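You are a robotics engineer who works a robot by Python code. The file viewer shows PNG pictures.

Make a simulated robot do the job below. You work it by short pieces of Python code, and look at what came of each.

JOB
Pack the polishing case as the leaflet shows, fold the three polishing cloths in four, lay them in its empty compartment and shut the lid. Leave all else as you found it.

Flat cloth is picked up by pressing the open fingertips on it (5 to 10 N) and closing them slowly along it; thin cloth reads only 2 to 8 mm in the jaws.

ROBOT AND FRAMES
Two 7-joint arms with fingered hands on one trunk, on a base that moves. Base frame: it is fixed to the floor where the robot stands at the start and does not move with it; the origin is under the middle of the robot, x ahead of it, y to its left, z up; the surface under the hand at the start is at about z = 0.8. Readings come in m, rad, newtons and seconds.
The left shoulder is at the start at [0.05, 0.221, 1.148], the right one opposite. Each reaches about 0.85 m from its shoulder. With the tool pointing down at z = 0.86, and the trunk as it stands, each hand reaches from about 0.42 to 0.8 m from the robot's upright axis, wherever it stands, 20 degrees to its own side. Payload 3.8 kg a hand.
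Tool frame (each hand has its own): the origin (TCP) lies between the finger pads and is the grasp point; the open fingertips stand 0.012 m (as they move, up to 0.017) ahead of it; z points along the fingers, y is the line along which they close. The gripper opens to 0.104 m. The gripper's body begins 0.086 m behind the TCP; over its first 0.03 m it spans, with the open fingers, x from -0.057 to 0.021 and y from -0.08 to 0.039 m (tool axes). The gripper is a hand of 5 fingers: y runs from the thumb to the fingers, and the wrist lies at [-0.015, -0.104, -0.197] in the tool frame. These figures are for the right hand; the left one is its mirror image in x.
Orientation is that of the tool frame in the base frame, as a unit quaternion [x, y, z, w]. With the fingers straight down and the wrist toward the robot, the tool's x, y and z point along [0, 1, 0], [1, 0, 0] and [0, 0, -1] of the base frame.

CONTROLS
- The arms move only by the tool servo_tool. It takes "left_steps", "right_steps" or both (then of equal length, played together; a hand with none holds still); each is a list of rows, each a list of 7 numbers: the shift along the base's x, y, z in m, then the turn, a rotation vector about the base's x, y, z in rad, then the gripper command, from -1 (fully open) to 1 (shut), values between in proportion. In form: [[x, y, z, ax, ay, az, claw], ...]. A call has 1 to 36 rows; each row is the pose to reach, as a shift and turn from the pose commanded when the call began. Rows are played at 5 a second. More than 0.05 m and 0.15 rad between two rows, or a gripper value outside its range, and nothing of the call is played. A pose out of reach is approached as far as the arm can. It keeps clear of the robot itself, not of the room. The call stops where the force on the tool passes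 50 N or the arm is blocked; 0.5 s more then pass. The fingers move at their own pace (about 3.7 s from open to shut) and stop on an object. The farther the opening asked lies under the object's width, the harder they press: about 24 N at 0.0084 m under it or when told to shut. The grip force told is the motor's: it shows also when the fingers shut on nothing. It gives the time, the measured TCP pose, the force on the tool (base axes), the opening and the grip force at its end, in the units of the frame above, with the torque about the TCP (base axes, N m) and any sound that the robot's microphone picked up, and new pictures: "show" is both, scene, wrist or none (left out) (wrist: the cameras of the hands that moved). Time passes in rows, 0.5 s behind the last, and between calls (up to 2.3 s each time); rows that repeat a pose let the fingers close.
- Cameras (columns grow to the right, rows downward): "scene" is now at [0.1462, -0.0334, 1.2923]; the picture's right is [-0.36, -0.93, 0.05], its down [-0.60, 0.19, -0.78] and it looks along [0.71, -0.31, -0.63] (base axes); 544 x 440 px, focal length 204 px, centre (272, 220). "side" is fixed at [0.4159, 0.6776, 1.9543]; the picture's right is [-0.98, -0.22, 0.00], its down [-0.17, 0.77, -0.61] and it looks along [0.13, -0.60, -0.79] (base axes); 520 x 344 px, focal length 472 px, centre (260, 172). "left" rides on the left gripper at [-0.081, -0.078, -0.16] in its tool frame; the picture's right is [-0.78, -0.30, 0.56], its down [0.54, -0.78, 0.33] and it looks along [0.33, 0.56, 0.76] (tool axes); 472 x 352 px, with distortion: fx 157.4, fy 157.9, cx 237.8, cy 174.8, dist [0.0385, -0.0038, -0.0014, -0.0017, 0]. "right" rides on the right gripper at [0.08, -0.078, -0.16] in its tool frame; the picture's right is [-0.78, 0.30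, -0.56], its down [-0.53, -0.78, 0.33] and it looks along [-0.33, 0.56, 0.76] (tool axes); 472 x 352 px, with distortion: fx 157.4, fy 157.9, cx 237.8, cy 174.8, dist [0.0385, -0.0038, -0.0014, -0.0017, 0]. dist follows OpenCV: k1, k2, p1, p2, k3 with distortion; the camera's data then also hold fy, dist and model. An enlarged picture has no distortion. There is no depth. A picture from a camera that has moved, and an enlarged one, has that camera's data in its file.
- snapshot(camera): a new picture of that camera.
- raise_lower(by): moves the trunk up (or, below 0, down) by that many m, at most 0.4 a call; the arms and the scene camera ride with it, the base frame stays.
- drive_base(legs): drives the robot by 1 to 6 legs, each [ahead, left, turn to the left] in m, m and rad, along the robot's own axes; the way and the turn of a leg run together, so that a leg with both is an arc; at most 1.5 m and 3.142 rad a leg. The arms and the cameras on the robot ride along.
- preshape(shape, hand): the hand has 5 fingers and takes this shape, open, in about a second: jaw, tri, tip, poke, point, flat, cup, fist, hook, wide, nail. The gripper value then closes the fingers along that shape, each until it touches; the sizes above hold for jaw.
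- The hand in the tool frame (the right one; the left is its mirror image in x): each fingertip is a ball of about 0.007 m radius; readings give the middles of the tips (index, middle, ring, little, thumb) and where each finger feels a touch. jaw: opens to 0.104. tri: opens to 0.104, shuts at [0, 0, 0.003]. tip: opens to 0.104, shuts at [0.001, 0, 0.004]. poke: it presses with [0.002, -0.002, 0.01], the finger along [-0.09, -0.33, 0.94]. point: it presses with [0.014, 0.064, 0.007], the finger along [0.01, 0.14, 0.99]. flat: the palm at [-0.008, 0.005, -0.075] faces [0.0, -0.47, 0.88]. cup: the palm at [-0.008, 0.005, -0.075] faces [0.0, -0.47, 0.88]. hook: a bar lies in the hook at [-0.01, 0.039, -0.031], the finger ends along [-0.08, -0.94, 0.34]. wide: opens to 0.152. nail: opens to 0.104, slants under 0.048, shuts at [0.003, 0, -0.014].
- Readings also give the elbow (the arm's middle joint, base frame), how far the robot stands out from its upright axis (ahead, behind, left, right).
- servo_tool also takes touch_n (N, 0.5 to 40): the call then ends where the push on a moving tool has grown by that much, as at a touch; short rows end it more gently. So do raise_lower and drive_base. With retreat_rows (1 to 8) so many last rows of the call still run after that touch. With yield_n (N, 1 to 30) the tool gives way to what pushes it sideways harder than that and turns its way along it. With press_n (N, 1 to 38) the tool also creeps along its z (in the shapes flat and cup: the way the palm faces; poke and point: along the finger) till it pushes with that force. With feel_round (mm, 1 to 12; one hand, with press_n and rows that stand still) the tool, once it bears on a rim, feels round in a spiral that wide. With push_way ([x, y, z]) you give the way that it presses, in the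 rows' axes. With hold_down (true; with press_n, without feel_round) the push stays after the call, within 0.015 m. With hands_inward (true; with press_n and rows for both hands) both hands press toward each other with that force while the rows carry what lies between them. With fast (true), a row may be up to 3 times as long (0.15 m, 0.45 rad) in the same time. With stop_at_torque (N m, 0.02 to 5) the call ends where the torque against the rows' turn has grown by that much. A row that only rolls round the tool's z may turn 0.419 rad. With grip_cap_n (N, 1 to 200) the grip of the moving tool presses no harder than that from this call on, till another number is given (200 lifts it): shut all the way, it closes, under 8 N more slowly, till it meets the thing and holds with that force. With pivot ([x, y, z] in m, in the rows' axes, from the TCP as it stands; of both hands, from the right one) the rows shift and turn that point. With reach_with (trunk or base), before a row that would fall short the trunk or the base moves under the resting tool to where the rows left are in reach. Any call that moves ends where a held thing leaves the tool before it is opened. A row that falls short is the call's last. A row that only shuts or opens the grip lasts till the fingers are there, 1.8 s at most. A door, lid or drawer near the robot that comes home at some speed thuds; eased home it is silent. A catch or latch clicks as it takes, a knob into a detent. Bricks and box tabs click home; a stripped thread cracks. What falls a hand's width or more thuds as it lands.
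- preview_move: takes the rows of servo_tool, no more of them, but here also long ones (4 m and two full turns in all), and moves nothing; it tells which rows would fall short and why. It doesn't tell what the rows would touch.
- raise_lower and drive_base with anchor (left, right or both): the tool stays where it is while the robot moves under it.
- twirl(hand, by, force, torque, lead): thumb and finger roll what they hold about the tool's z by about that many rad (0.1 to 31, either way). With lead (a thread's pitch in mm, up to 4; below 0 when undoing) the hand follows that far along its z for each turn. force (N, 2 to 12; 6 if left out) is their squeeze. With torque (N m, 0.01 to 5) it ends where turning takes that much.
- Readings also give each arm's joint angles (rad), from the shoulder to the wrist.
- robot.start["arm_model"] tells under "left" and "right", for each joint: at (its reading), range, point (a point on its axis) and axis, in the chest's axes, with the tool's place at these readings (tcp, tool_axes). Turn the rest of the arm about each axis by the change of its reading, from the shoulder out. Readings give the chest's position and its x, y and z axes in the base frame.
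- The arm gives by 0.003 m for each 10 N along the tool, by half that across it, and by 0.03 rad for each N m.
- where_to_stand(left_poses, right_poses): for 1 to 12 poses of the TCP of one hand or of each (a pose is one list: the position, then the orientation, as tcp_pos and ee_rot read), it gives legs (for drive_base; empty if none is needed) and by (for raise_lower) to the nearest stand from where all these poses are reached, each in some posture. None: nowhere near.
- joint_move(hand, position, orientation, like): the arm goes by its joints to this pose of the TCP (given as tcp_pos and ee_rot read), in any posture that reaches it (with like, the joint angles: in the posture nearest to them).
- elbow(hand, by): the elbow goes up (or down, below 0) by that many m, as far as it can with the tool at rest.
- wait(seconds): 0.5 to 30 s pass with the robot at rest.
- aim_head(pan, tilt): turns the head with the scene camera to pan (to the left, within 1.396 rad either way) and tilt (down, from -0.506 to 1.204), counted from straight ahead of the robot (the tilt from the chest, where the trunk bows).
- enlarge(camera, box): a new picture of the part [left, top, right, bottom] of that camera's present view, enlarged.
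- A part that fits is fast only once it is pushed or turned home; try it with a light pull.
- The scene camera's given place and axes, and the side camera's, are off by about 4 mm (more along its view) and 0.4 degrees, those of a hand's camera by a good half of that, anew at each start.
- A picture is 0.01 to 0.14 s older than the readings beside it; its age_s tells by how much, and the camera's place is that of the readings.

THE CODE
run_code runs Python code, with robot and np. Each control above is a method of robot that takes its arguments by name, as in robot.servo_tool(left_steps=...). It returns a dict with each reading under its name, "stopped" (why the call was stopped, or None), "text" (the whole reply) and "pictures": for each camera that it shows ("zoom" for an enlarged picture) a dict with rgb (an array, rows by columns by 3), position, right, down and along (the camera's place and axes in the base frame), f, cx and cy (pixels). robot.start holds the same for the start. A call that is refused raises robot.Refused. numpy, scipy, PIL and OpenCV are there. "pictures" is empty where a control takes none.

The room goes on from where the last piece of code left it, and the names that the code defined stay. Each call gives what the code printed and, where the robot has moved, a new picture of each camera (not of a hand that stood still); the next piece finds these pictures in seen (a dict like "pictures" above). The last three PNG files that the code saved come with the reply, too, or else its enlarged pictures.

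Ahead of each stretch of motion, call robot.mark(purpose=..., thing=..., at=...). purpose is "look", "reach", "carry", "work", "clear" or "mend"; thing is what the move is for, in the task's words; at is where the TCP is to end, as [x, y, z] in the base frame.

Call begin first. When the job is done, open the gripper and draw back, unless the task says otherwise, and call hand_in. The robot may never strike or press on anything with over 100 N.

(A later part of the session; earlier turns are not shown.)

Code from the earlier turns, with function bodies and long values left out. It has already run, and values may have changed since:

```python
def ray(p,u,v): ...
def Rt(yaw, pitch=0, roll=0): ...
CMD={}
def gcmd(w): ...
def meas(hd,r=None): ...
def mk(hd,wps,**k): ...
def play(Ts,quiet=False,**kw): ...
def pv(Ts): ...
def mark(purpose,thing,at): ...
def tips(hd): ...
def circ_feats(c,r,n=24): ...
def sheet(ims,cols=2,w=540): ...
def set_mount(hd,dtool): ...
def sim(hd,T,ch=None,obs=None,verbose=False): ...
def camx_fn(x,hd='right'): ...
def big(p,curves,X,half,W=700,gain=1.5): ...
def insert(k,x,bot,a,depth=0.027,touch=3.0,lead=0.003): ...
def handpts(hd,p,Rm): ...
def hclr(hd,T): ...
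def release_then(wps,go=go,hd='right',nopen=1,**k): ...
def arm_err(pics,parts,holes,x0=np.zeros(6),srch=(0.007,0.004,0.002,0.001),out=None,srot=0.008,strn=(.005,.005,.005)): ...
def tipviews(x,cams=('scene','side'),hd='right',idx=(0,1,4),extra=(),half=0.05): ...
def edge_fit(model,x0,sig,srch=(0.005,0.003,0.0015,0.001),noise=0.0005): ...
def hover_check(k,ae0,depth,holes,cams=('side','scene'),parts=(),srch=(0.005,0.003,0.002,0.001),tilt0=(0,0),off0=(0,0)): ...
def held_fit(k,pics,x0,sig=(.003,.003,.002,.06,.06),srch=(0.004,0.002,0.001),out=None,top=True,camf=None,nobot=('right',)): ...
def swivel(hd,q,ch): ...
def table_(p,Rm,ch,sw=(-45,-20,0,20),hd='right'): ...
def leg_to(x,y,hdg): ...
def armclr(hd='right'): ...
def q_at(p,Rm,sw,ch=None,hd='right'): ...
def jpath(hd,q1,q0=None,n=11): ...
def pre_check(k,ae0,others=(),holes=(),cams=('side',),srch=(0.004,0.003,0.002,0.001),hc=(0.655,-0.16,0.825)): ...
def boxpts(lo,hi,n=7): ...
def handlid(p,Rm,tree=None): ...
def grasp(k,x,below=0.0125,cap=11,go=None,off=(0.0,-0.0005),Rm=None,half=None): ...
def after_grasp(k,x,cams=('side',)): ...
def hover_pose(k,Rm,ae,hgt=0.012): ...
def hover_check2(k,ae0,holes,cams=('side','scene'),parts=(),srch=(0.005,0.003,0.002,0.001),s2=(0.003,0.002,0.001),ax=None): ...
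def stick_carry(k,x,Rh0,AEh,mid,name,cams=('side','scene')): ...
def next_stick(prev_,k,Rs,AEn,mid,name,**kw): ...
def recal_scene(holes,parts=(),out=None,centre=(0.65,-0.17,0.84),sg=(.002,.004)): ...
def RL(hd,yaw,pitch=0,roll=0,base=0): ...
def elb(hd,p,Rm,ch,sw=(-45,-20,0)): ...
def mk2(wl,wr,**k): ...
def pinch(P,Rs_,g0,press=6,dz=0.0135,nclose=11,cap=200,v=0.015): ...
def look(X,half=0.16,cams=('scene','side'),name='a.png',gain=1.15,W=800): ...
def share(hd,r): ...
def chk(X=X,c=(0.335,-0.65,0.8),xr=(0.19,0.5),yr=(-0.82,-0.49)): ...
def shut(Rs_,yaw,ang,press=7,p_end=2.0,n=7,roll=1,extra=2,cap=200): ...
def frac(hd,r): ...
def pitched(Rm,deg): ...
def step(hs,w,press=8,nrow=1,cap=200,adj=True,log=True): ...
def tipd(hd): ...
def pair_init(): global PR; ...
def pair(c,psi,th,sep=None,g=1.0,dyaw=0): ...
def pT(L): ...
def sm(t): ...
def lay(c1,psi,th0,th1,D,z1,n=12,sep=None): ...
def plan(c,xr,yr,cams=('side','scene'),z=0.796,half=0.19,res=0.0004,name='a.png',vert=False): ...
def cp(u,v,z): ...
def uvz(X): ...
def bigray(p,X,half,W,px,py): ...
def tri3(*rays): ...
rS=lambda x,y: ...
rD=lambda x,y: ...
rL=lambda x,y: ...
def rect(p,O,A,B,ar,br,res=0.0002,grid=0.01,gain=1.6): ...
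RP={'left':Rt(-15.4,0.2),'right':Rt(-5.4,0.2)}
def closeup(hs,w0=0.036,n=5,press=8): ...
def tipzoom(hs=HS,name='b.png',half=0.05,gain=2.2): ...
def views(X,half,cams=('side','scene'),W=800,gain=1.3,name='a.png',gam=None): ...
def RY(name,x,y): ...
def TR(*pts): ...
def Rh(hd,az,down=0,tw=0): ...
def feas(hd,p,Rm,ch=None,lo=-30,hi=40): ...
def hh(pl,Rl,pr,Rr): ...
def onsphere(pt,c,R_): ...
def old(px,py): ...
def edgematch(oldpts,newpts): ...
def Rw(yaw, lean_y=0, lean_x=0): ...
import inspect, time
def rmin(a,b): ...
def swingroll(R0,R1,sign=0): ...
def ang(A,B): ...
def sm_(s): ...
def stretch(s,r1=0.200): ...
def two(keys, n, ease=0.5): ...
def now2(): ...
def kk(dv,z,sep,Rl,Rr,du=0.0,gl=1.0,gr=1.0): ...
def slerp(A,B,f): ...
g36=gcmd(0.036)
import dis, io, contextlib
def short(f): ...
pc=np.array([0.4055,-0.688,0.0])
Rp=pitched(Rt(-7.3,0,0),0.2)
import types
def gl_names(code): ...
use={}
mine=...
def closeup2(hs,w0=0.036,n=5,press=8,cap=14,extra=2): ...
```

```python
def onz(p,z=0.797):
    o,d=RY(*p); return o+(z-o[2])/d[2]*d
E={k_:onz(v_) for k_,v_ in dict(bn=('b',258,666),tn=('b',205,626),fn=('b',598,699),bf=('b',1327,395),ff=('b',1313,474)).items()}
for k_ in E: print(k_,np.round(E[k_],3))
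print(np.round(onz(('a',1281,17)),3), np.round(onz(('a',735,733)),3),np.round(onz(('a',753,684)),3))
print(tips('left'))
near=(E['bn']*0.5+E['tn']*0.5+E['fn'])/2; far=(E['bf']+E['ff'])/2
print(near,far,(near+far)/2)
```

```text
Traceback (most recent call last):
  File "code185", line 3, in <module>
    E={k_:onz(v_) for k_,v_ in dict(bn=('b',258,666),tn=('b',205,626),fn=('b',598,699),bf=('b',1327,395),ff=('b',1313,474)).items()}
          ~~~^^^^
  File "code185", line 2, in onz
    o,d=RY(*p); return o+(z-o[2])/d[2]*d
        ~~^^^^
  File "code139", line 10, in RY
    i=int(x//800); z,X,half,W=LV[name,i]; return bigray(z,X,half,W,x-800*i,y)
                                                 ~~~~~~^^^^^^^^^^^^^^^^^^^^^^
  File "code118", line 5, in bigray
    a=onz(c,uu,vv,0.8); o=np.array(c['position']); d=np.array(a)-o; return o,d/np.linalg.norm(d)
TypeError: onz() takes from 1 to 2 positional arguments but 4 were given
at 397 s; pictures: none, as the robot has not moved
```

```python
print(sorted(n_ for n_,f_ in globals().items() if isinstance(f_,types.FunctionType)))
print(use.get('onz'))
short(bigray)
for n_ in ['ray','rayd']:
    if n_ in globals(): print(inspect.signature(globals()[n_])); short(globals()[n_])
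```

```text
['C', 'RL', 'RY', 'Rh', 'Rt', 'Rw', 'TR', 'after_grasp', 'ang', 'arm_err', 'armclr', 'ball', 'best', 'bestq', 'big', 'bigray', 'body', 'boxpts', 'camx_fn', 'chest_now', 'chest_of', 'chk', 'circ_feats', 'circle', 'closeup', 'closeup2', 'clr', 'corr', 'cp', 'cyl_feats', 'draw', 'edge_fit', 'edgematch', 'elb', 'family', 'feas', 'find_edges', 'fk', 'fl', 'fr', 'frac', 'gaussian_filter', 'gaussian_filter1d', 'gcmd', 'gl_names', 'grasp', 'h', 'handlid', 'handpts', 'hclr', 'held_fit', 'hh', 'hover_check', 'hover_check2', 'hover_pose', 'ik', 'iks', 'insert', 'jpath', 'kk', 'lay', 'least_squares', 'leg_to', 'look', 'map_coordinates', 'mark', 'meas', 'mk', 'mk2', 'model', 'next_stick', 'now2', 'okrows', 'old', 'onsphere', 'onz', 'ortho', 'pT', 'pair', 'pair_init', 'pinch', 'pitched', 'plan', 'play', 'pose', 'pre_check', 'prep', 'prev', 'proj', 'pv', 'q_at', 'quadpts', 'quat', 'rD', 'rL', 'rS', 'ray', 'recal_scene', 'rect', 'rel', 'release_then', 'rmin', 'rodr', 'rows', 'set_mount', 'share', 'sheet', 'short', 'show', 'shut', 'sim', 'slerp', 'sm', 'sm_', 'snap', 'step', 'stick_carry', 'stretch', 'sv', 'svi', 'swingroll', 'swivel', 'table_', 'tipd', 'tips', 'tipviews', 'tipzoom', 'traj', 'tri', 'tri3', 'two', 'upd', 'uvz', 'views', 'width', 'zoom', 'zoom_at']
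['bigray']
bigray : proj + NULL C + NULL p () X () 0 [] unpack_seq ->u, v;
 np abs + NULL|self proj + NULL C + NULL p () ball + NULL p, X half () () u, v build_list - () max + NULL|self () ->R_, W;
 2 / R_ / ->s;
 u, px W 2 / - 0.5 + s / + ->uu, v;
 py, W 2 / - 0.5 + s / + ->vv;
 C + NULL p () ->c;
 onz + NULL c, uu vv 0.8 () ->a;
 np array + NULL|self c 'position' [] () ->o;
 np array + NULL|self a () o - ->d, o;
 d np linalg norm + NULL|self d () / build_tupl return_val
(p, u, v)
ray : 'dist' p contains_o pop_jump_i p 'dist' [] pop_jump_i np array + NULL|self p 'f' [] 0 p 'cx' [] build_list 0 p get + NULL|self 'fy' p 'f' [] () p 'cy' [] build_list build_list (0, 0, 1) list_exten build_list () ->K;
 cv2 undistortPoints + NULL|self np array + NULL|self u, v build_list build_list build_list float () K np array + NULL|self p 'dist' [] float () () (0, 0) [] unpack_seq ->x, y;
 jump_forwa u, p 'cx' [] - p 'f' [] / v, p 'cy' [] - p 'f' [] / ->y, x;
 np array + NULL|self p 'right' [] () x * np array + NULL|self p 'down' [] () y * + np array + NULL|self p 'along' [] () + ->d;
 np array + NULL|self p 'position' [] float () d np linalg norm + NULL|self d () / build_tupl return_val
at 397 s; pictures: none, as the robot has not moved
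```

```python
def onz(p,u,v,z):
    o,d=ray(p,u,v); return o+(z-o[2])/d[2]*d
def ONZ(p,z=0.797):
    o,d=RY(*p); return o+(z-o[2])/d[2]*d
E_={k_:ONZ(v_) for k_,v_ in dict(bn=('b',258,666),tn=('b',205,626),fn=('b',598,699),bf=('b',1327,395),ff=('b',1313,474)).items()}
for k_ in E_: print(k_,np.round(E_[k_],3))
print(np.round(ONZ(('a',1281,17)),3), np.round(ONZ(('a',735,733)),3),np.round(ONZ(('a',753,684)),3))
print(tips('left'))
near_=(E_['bn']*0.5+E_['tn']*0.5+E_['fn'])/2; far_=(E_['bf']+E_['ff'])/2
print(near_,far_,(near_+far_)/2)
```

```text
bn [ 0.302 -0.628  0.797]
tn [ 0.316 -0.61   0.797]
fn [ 0.29  -0.737  0.797]
bf [ 0.526 -0.642  0.797]
ff [ 0.51  -0.763  0.797]
[ 0.502 -0.763  0.797] [ 0.319 -0.607  0.797] [ 0.316 -0.624  0.797]
[[ 0.4154 -0.6986  0.8037]
 [ 0.4183 -0.6805  0.8037]
 [ 0.4071 -0.6629  0.8732]
 [ 0.407  -0.6515  0.8774]
 [ 0.4023 -0.6899  0.8064]]
[ 0.2995 -0.6779  0.797 ] [ 0.5182 -0.7026  0.797 ] [ 0.4088 -0.6903  0.797 ]
at 397 s; pictures: none, as the robot has not moved
```

```python
pc=np.array([0.4075,-0.689,0.0]); Rp=RP['left']; g38=gcmd(0.038)
mark('work','grey polishing cloth: deepen the pleat for the second fold',pc+[0,0,0.808])
r=play({'left':[(pc+[0,0,0.812],Rp,1.0),(pc+[0,0,0.819],Rp,1.0),(pc+[0,0,0.820],Rp,1.0),(pc+[0,0,0.820],Rp,g38),(pc+[0,0,0.820],Rp,g38),(pc+[0,0,0.820],Rp,g38),(pc+[0,0,0.817],Rp,g38),(pc+[0,0,0.813],Rp,g38)]},grip_cap_n=14)
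views(np.array([0.405,-0.687,0.81]),0.09,('side','left'),W=800,gain=1.8,name='a.png')
```

```text
t 399.7 stopped: None
  left [ 0.4057 -0.6884  0.8087] ypr [-7.4  0.6  0.4] F [0.5, -0.3, 0.5] w 0.0378 gf 0.0 q [2.14, 0.22, -2.02, 1.83, 1.1, -1.16, 1.74] elb [0.277, -0.3609, 1.1379]
  | left joints allow a turn about the tool's z of: [3.142, -2.094]
at 400 s; pictures: scene, left, side, a.png
```

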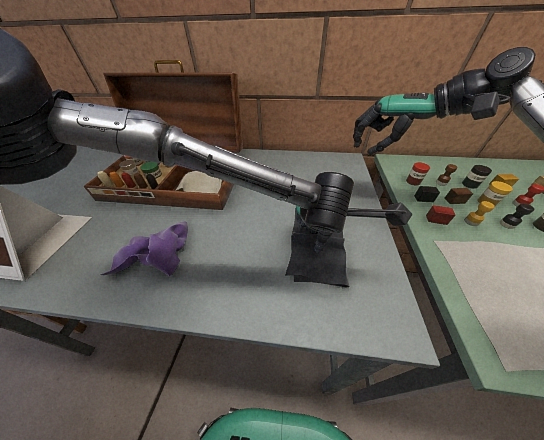

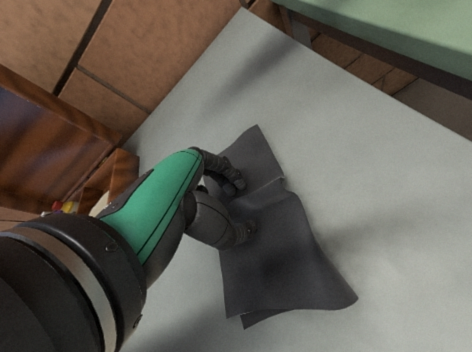

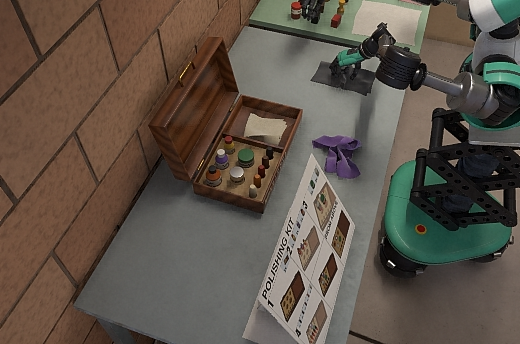

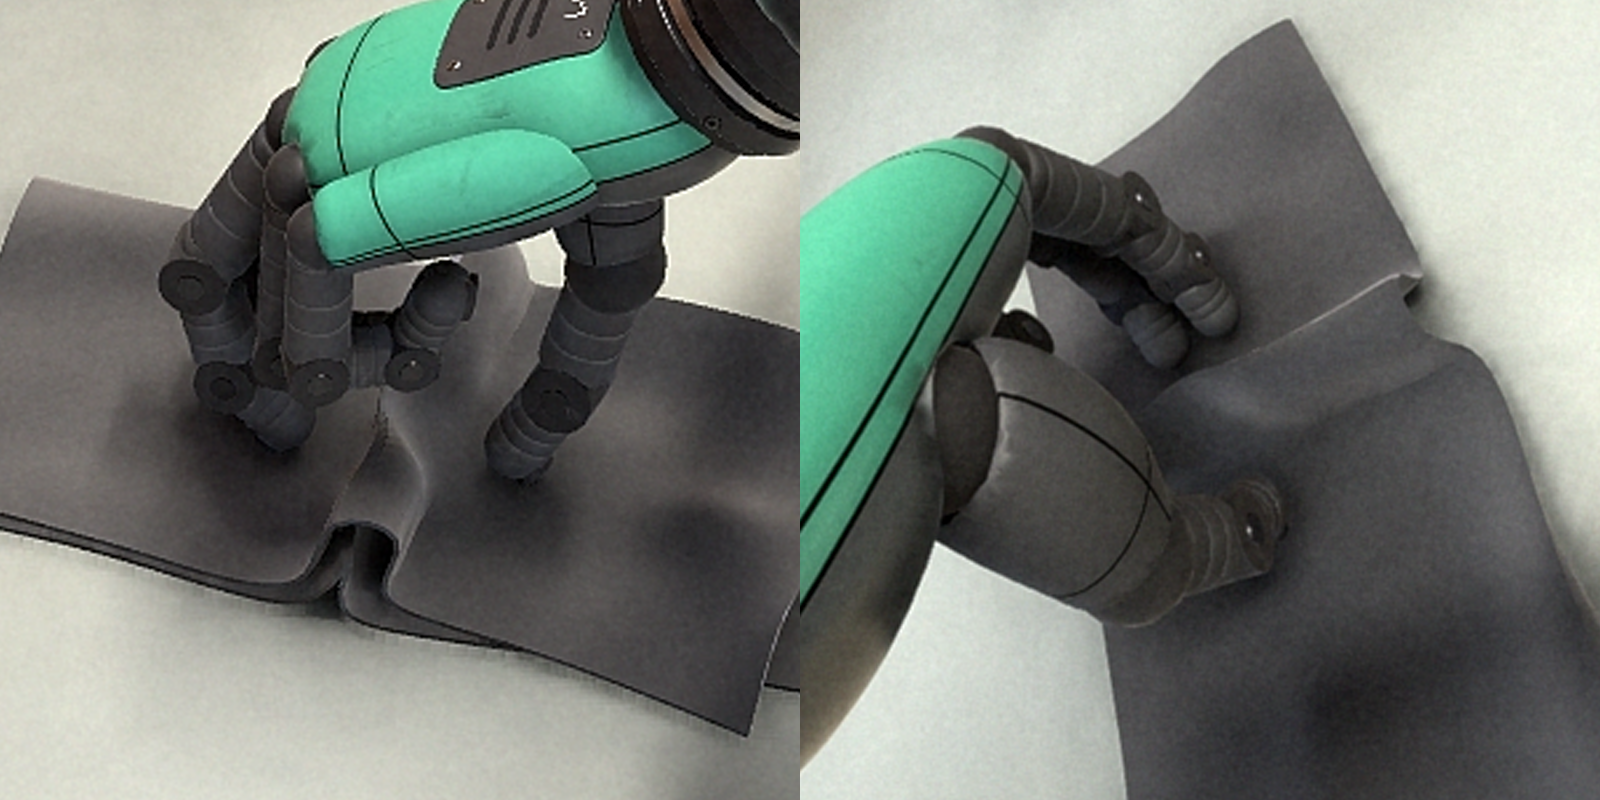

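```python
pm_,Rm_=meas('left'); CMD['left'][0]=pm_.copy(); CMD['left'][1]=Rm_.copy(); print(pm_)
RP['left']=Rm_.copy()
r=step(['left'],0.038,nrow=2,cap=14)
r=closeup2(['left'],w0=0.038,cap=12)
views(np.array([0.405,-0.687,0.815]),0.09,('side','left'),W=800,gain=1.8,name='a.png')
views(np.array([0.405,-0.687,0.815]),0.12,('scene','right'),W=800,gain=1.8,name='b.png')
```

```text
[ 0.4057 -0.6884  0.8087]
left w 0.0381 on fingers 0.60 Fz 7.5 z 0.8080 pitch -0.59 tips y [ 0.0246  0.0258 -0.0272] z [0.0039 0.0035 0.0032] gf 0.0 None
left w 0.0132 gf 12.4 d [0.0166 0.0185] F [1.4, 0.2, 8.7] [0.4067, -0.6888, 0.8066] [[-0.0087, 0.0102, 0.0031], [0.0089, 0.0107, 0.0021], [-0.0015, -0.0044, 0.0]] None
at 403 s; pictures: scene, left, side, a.png, b.png
```

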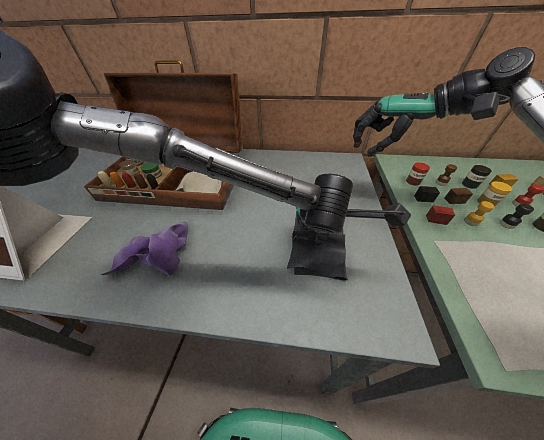

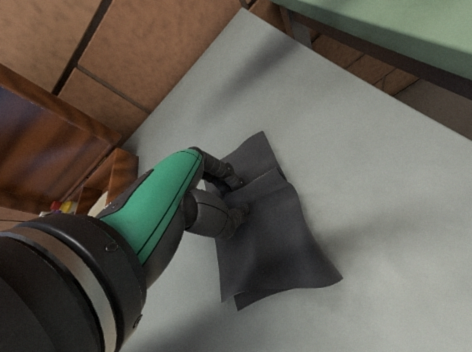

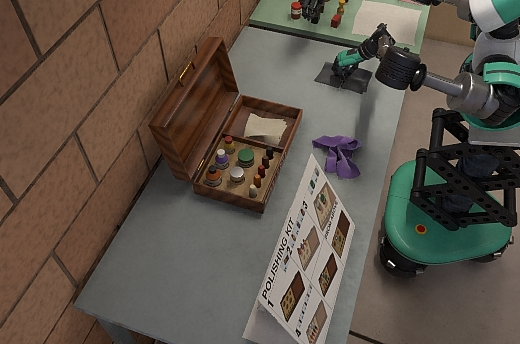

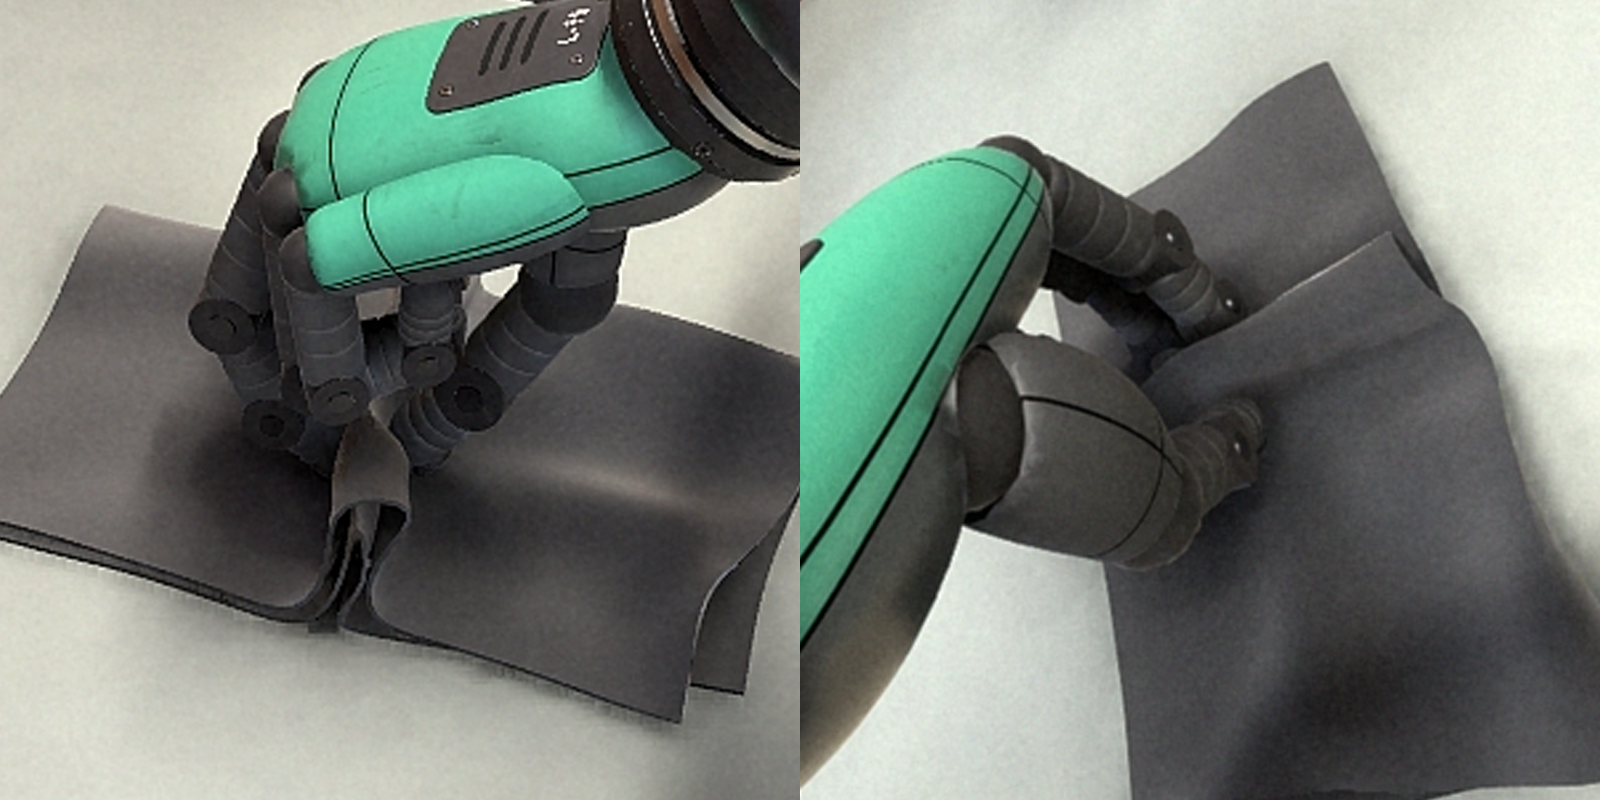

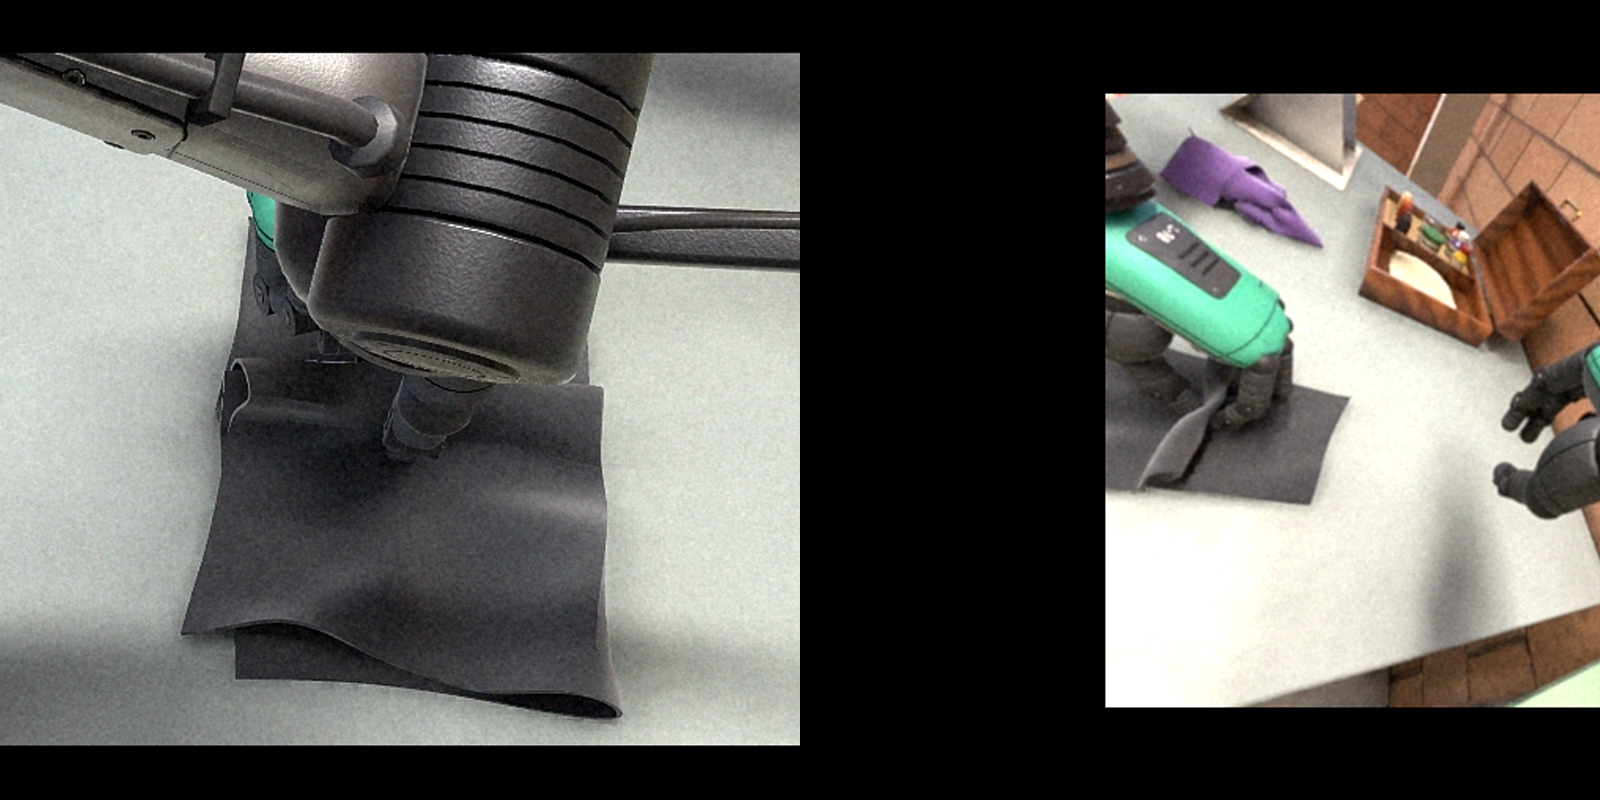

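```python
pm_,Rm_=meas('left')
p_=CMD['left'][0].copy()
Rc_=Rt(-6.4,-12,0)
stage=cp(-0.055,0.088,0.955)
# the press call left the aim about 4 mm under the measured pose
off_=np.array([0,0,0.004])
wps=[(p_+[0,0,0.05],Rm_,1.0),(p_+[0.003,0.01,0.115],Rm_,1.0),(p_+[0.02,0.10,0.15],Rt(-6.4,-4,0),1.0),(stage+off_+[-0.005,-0.06,0.003],Rt(-6.4,-10,0),1.0),(stage+off_,Rc_,1.0)]
T_=mk('left',wps,v=0.022)
print(len(T_)); res=pv({'left':T_}); print(res)
if 'every row' in res:
    mark('carry','grey polishing cloth: folded in four, to the empty compartment',stage)
    r=play({'left':T_},grip_cap_n=12)
pm_,Rm_=meas('left'); print(pm_,CMD['left'][0],tipd('left'))
views(pm_+[0,0,-0.04],0.10,('side','scene'),W=800,gain=1.6,name='a.png')
views(pm_+[0,0,-0.04],0.10,('left','right'),W=800,gain=1.8,name='b.png')
```

```text
26
every row is in reach
t 408.4 stopped: None
  left [ 0.4751 -0.3456  0.9545] ypr [-6.8 12.4 -0. ] F [0.5, 0.1, -0.4] w 0.0049 gf 11.6 q [2.34, 1.13, -1.89, 1.77, 1.58, -1.32, 0.6] elb [0.151, -0.1351, 1.1271]
  | left joints allow a turn about the tool's z of: [1.92, -2.094]
[ 0.4751 -0.3456  0.9545] [ 0.4751 -0.3456  0.9545] [0.0166 0.0161]
at 409 s; pictures: scene, left, side, a.png, b.png
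```

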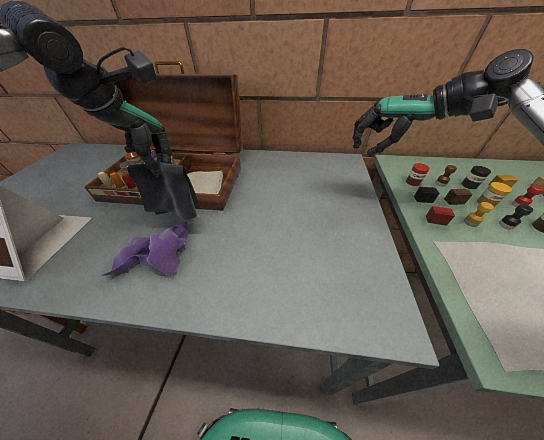

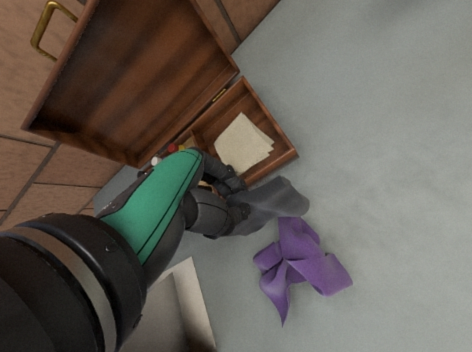

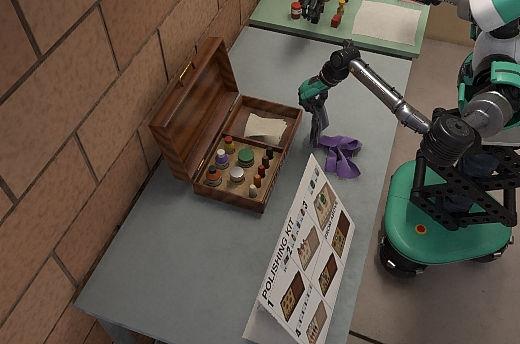

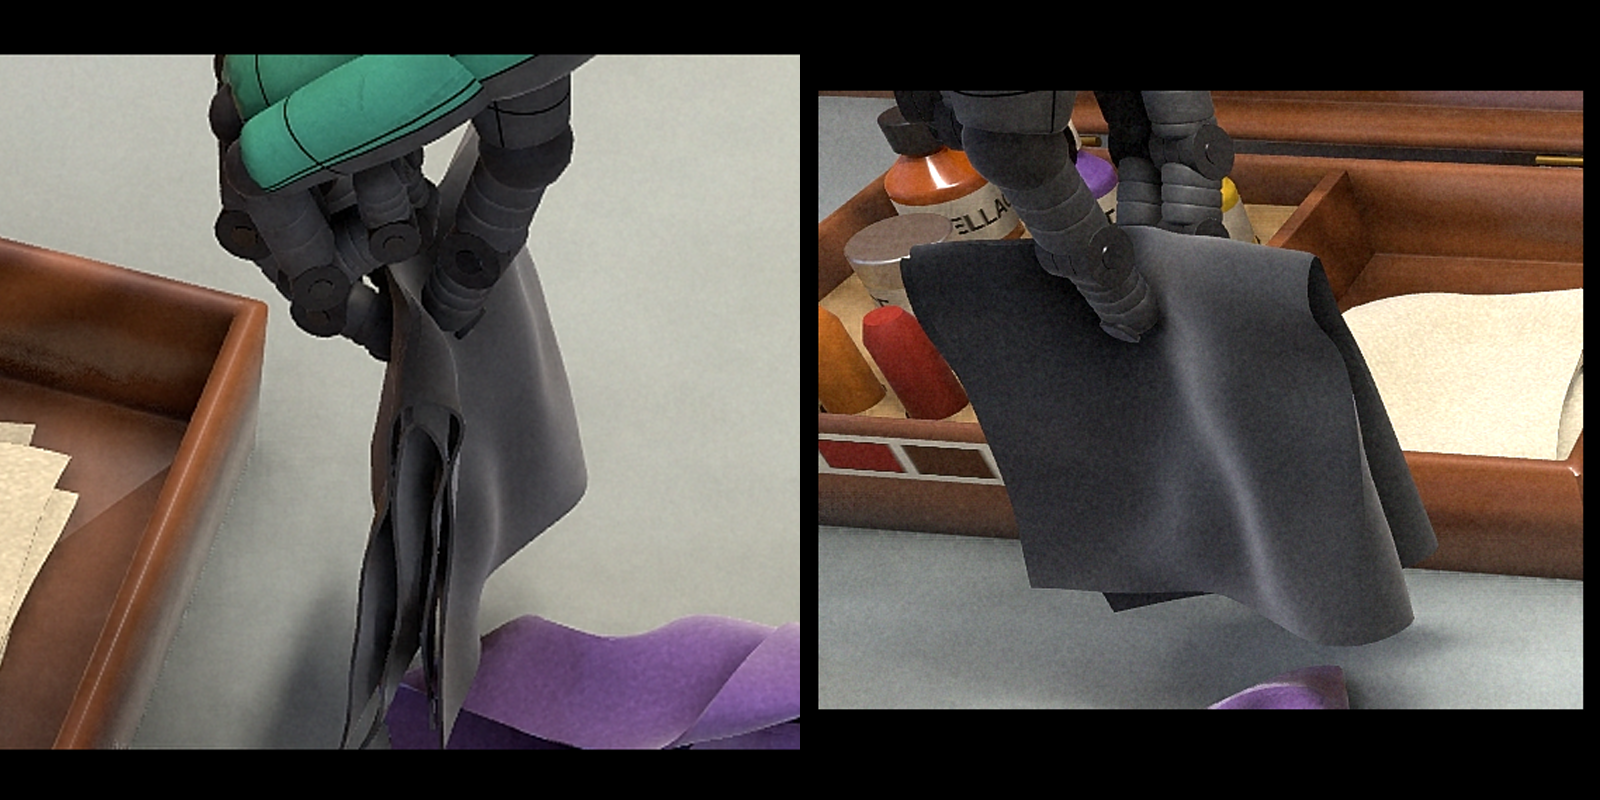

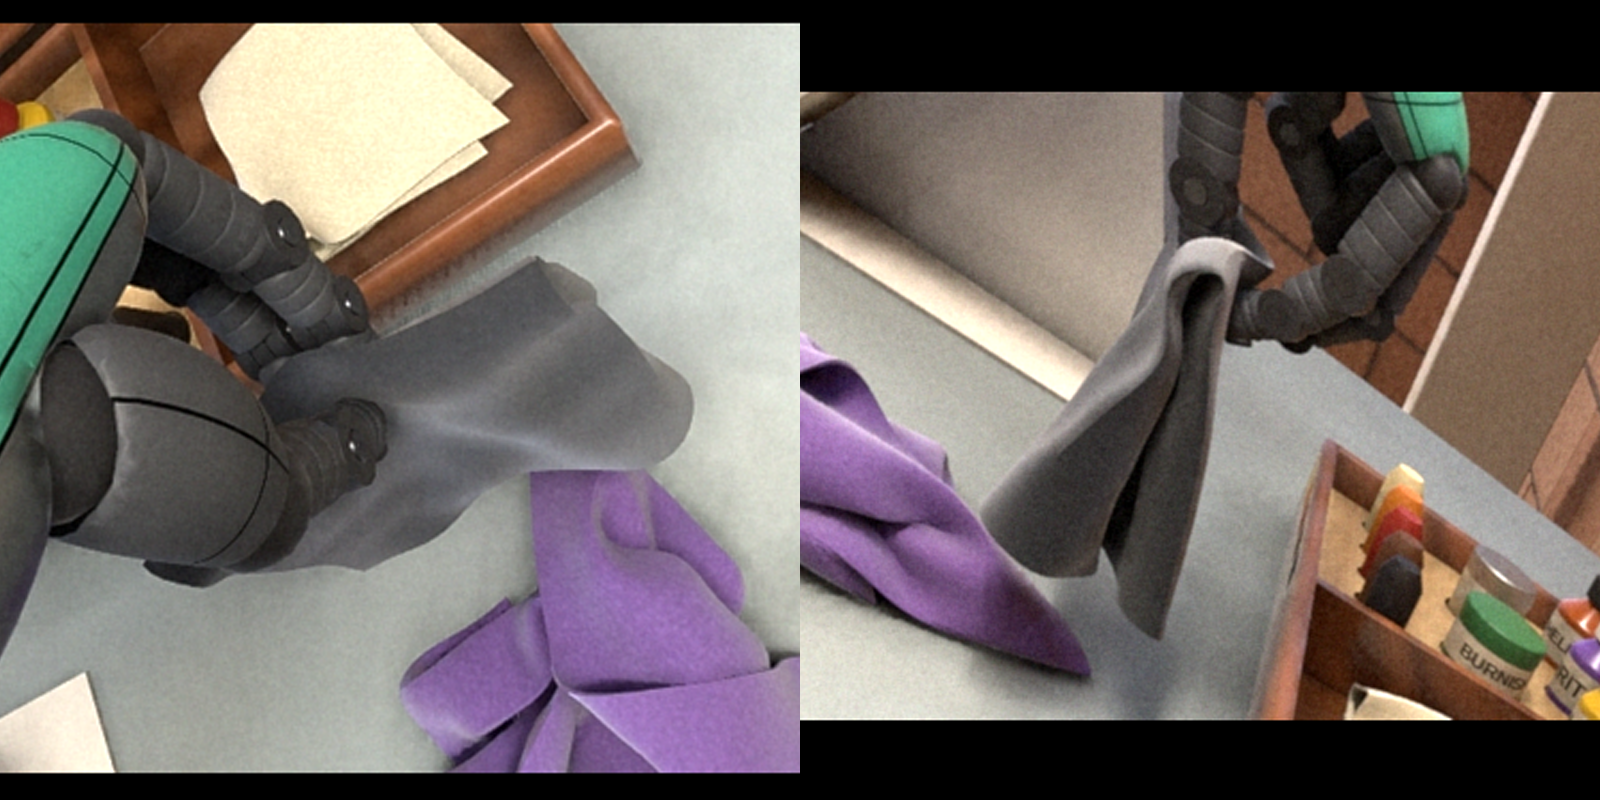

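```python
wps=[(cp(u_,0.09,z_),Rt(-6.4,pt_,0),1.0) for u_,z_,pt_ in [(-0.02,0.939,-21),(0.02,0.931,-25),(0.06,0.918,-25),(0.088,0.897,-23),(0.107,0.876,-19),(0.122,0.859,-16),(0.133,0.846,-13)]]
T_=mk('left',wps,v=0.012)
print(len(T_)); res=pv({'left':T_}); print(res)
if 'every row' in res:
    mark('carry','grey polishing cloth: lay it in the empty compartment',wps[-1][0])
    r=play({'left':T_},grip_cap_n=12)
Xc=cp(0.10,0.09,0.83)
views(Xc,0.12,('side','scene'),W=800,gain=1.6,name='a.png')
views(Xc,0.12,('left','right'),W=800,gain=1.8,name='b.png')
```

```text
23
every row is in reach
t 414.4 stopped: None
  left [ 0.6627 -0.3659  0.8465] ypr [-6.2 12.9  0.2] F [0.2, 0.0, 0.0] w 0.0049 gf 12.2 q [1.91, 0.42, -1.86, 0.56, 1.78, -1.09, 0.11] elb [0.2799, -0.3059, 1.076]
  | left joints allow a turn about the tool's z of: [0.175, -0.698]
at 414 s; pictures: scene, left, side, a.png, b.png
```

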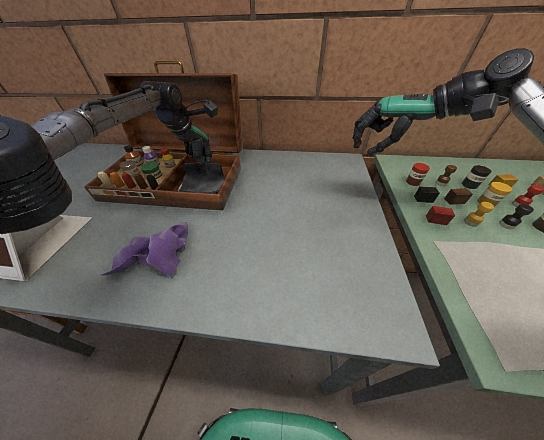

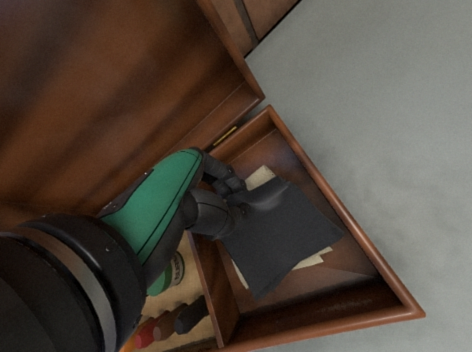

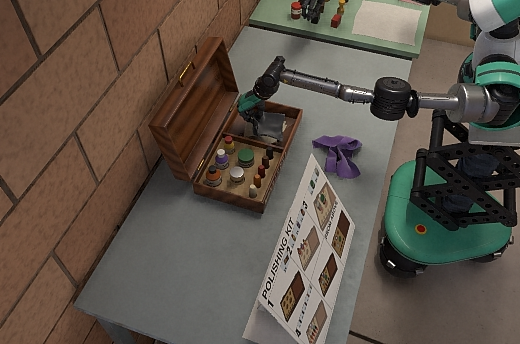

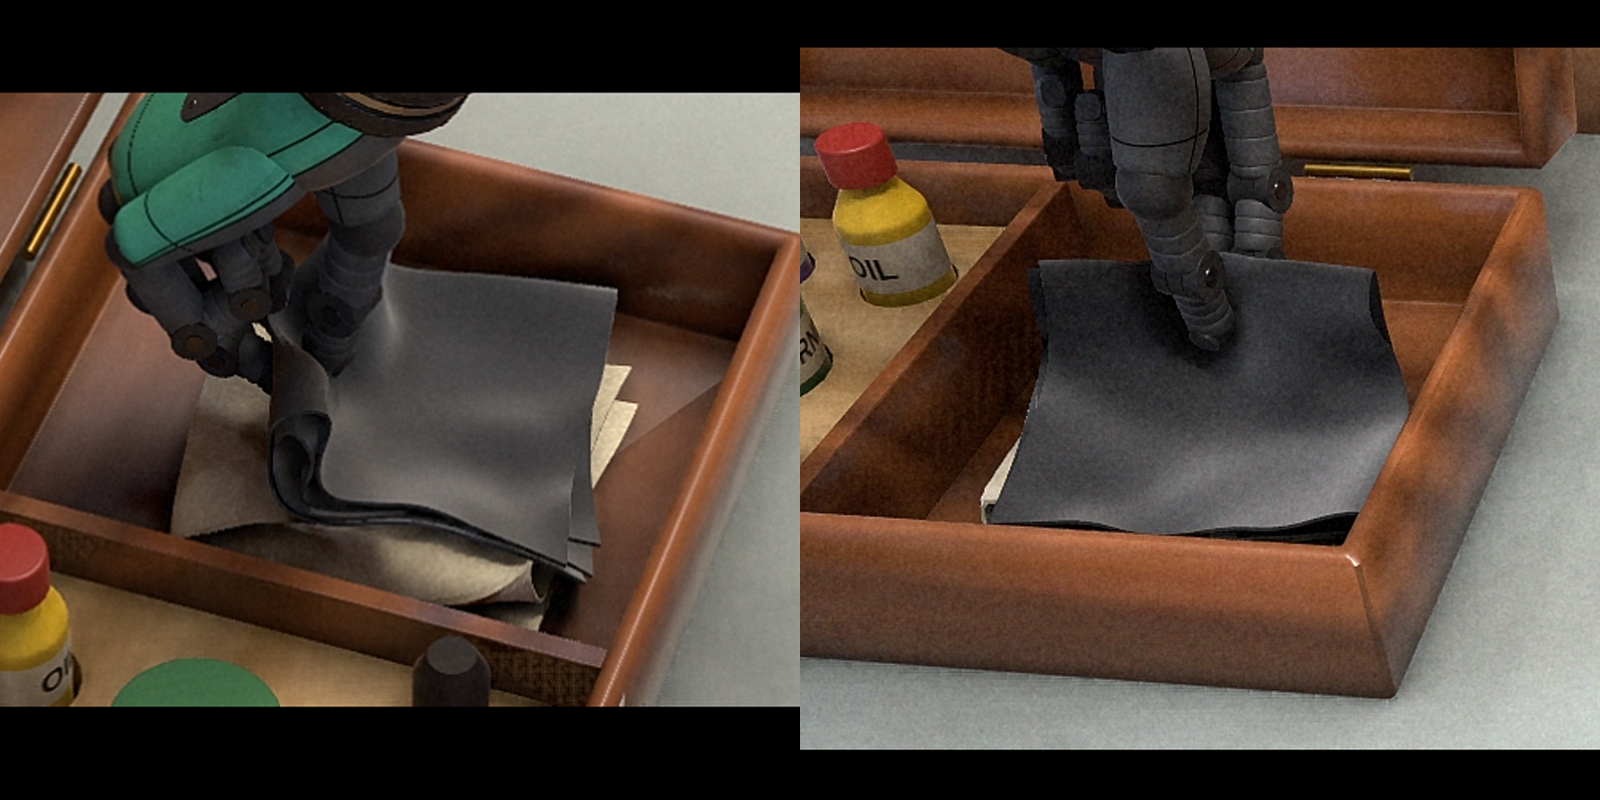

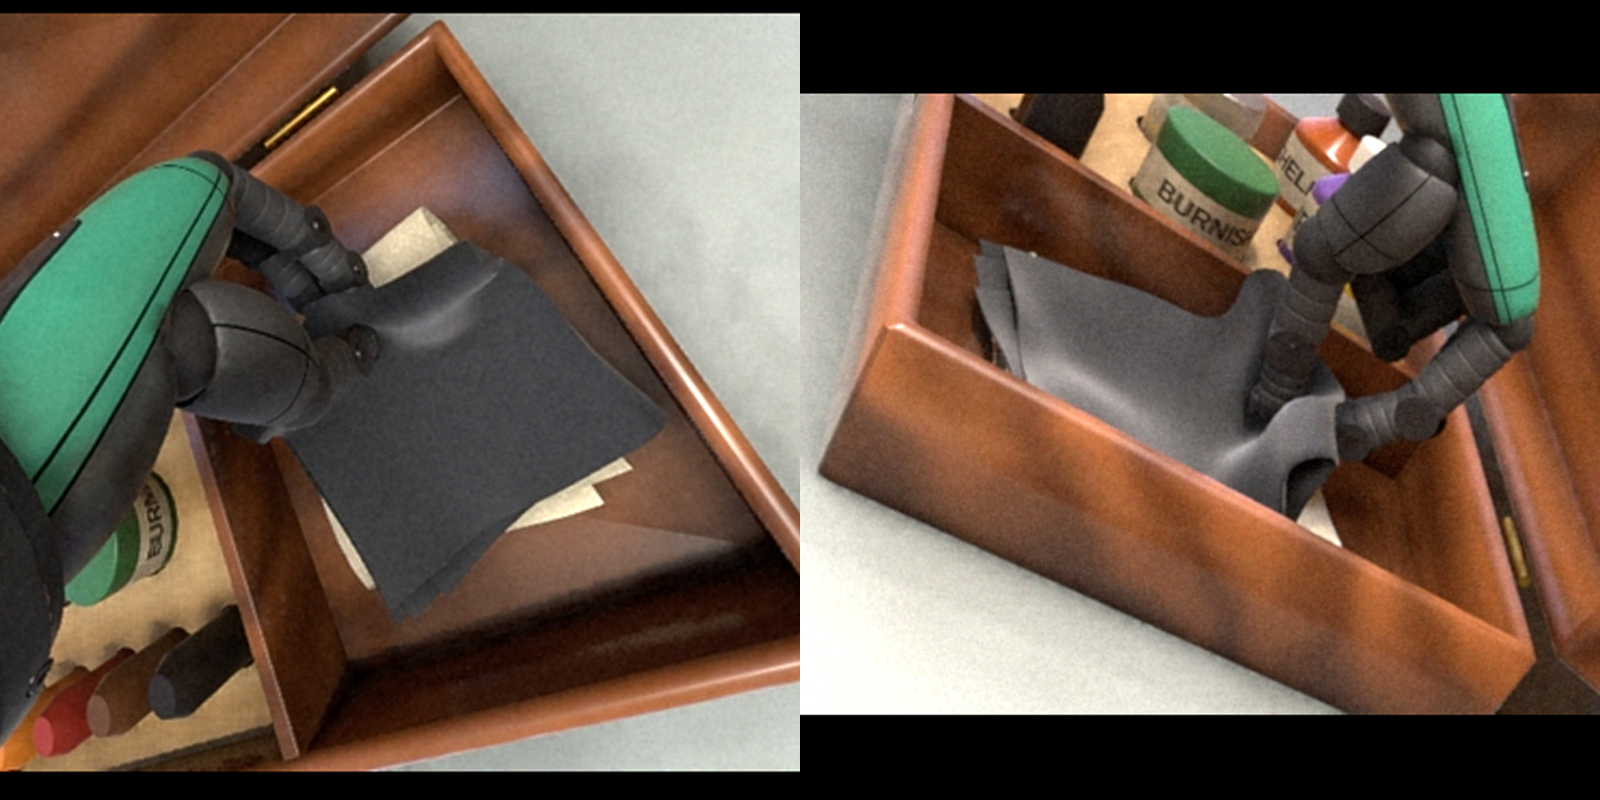

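```python
g25=gcmd(0.026)
T_=[(cp(0.139,0.09,0.844),Rt(-6.4,-12,0),1.0),(cp(0.142,0.09,0.844),Rt(-6.4,-11,0),g25),(cp(0.142,0.09,0.844),Rt(-6.4,-11,0),g25),(cp(0.146,0.09,0.846),Rt(-6.4,-10,0),g25),(cp(0.152,0.09,0.849),Rt(-6.4,-8,0),g25),(cp(0.158,0.09,0.853),Rt(-6.4,-6,0),g25),(cp(0.162,0.09,0.860),Rt(-6.4,-4,0),g25),(cp(0.163,0.09,0.872),Rt(-6.4,-2,0),g25),(cp(0.160,0.09,0.888),Rt(-6.4,0,0),g25),(cp(0.148,0.09,0.908),Rt(-6.4,0,0),g25),(cp(0.125,0.092,0.925),Rt(-6.4,0,0),g25),(cp(0.095,0.095,0.935),Rt(-6.4,0,0),g25),(cp(0.07,0.098,0.94),Rt(-6.4,0,0),g25)]
res=pv({'left':T_}); print(res)
if 'every row' in res:
    mark('clear','grey polishing cloth',T_[-1][0])
    r=play({'left':T_})
views(Xc,0.12,('side','scene'),W=800,gain=1.6,name='a.png')
views(Xc,0.12,('left','right'),W=800,gain=1.8,name='b.png')
```

```text
every row is in reach
t 417.6 stopped: None
  left [ 0.6006 -0.3509  0.9412] ypr [-6.2  0.1  0.2] F [0.9, -0.2, 0.0] w 0.0262 gf 0.1 q [2.26, 0.89, -1.98, 1.4, 1.53, -0.98, 0.53] elb [0.2021, -0.181, 1.1361]
  | left joints allow a turn about the tool's z of: [1.222, -1.745]
at 418 s; pictures: scene, left, side, a.png, b.png
```

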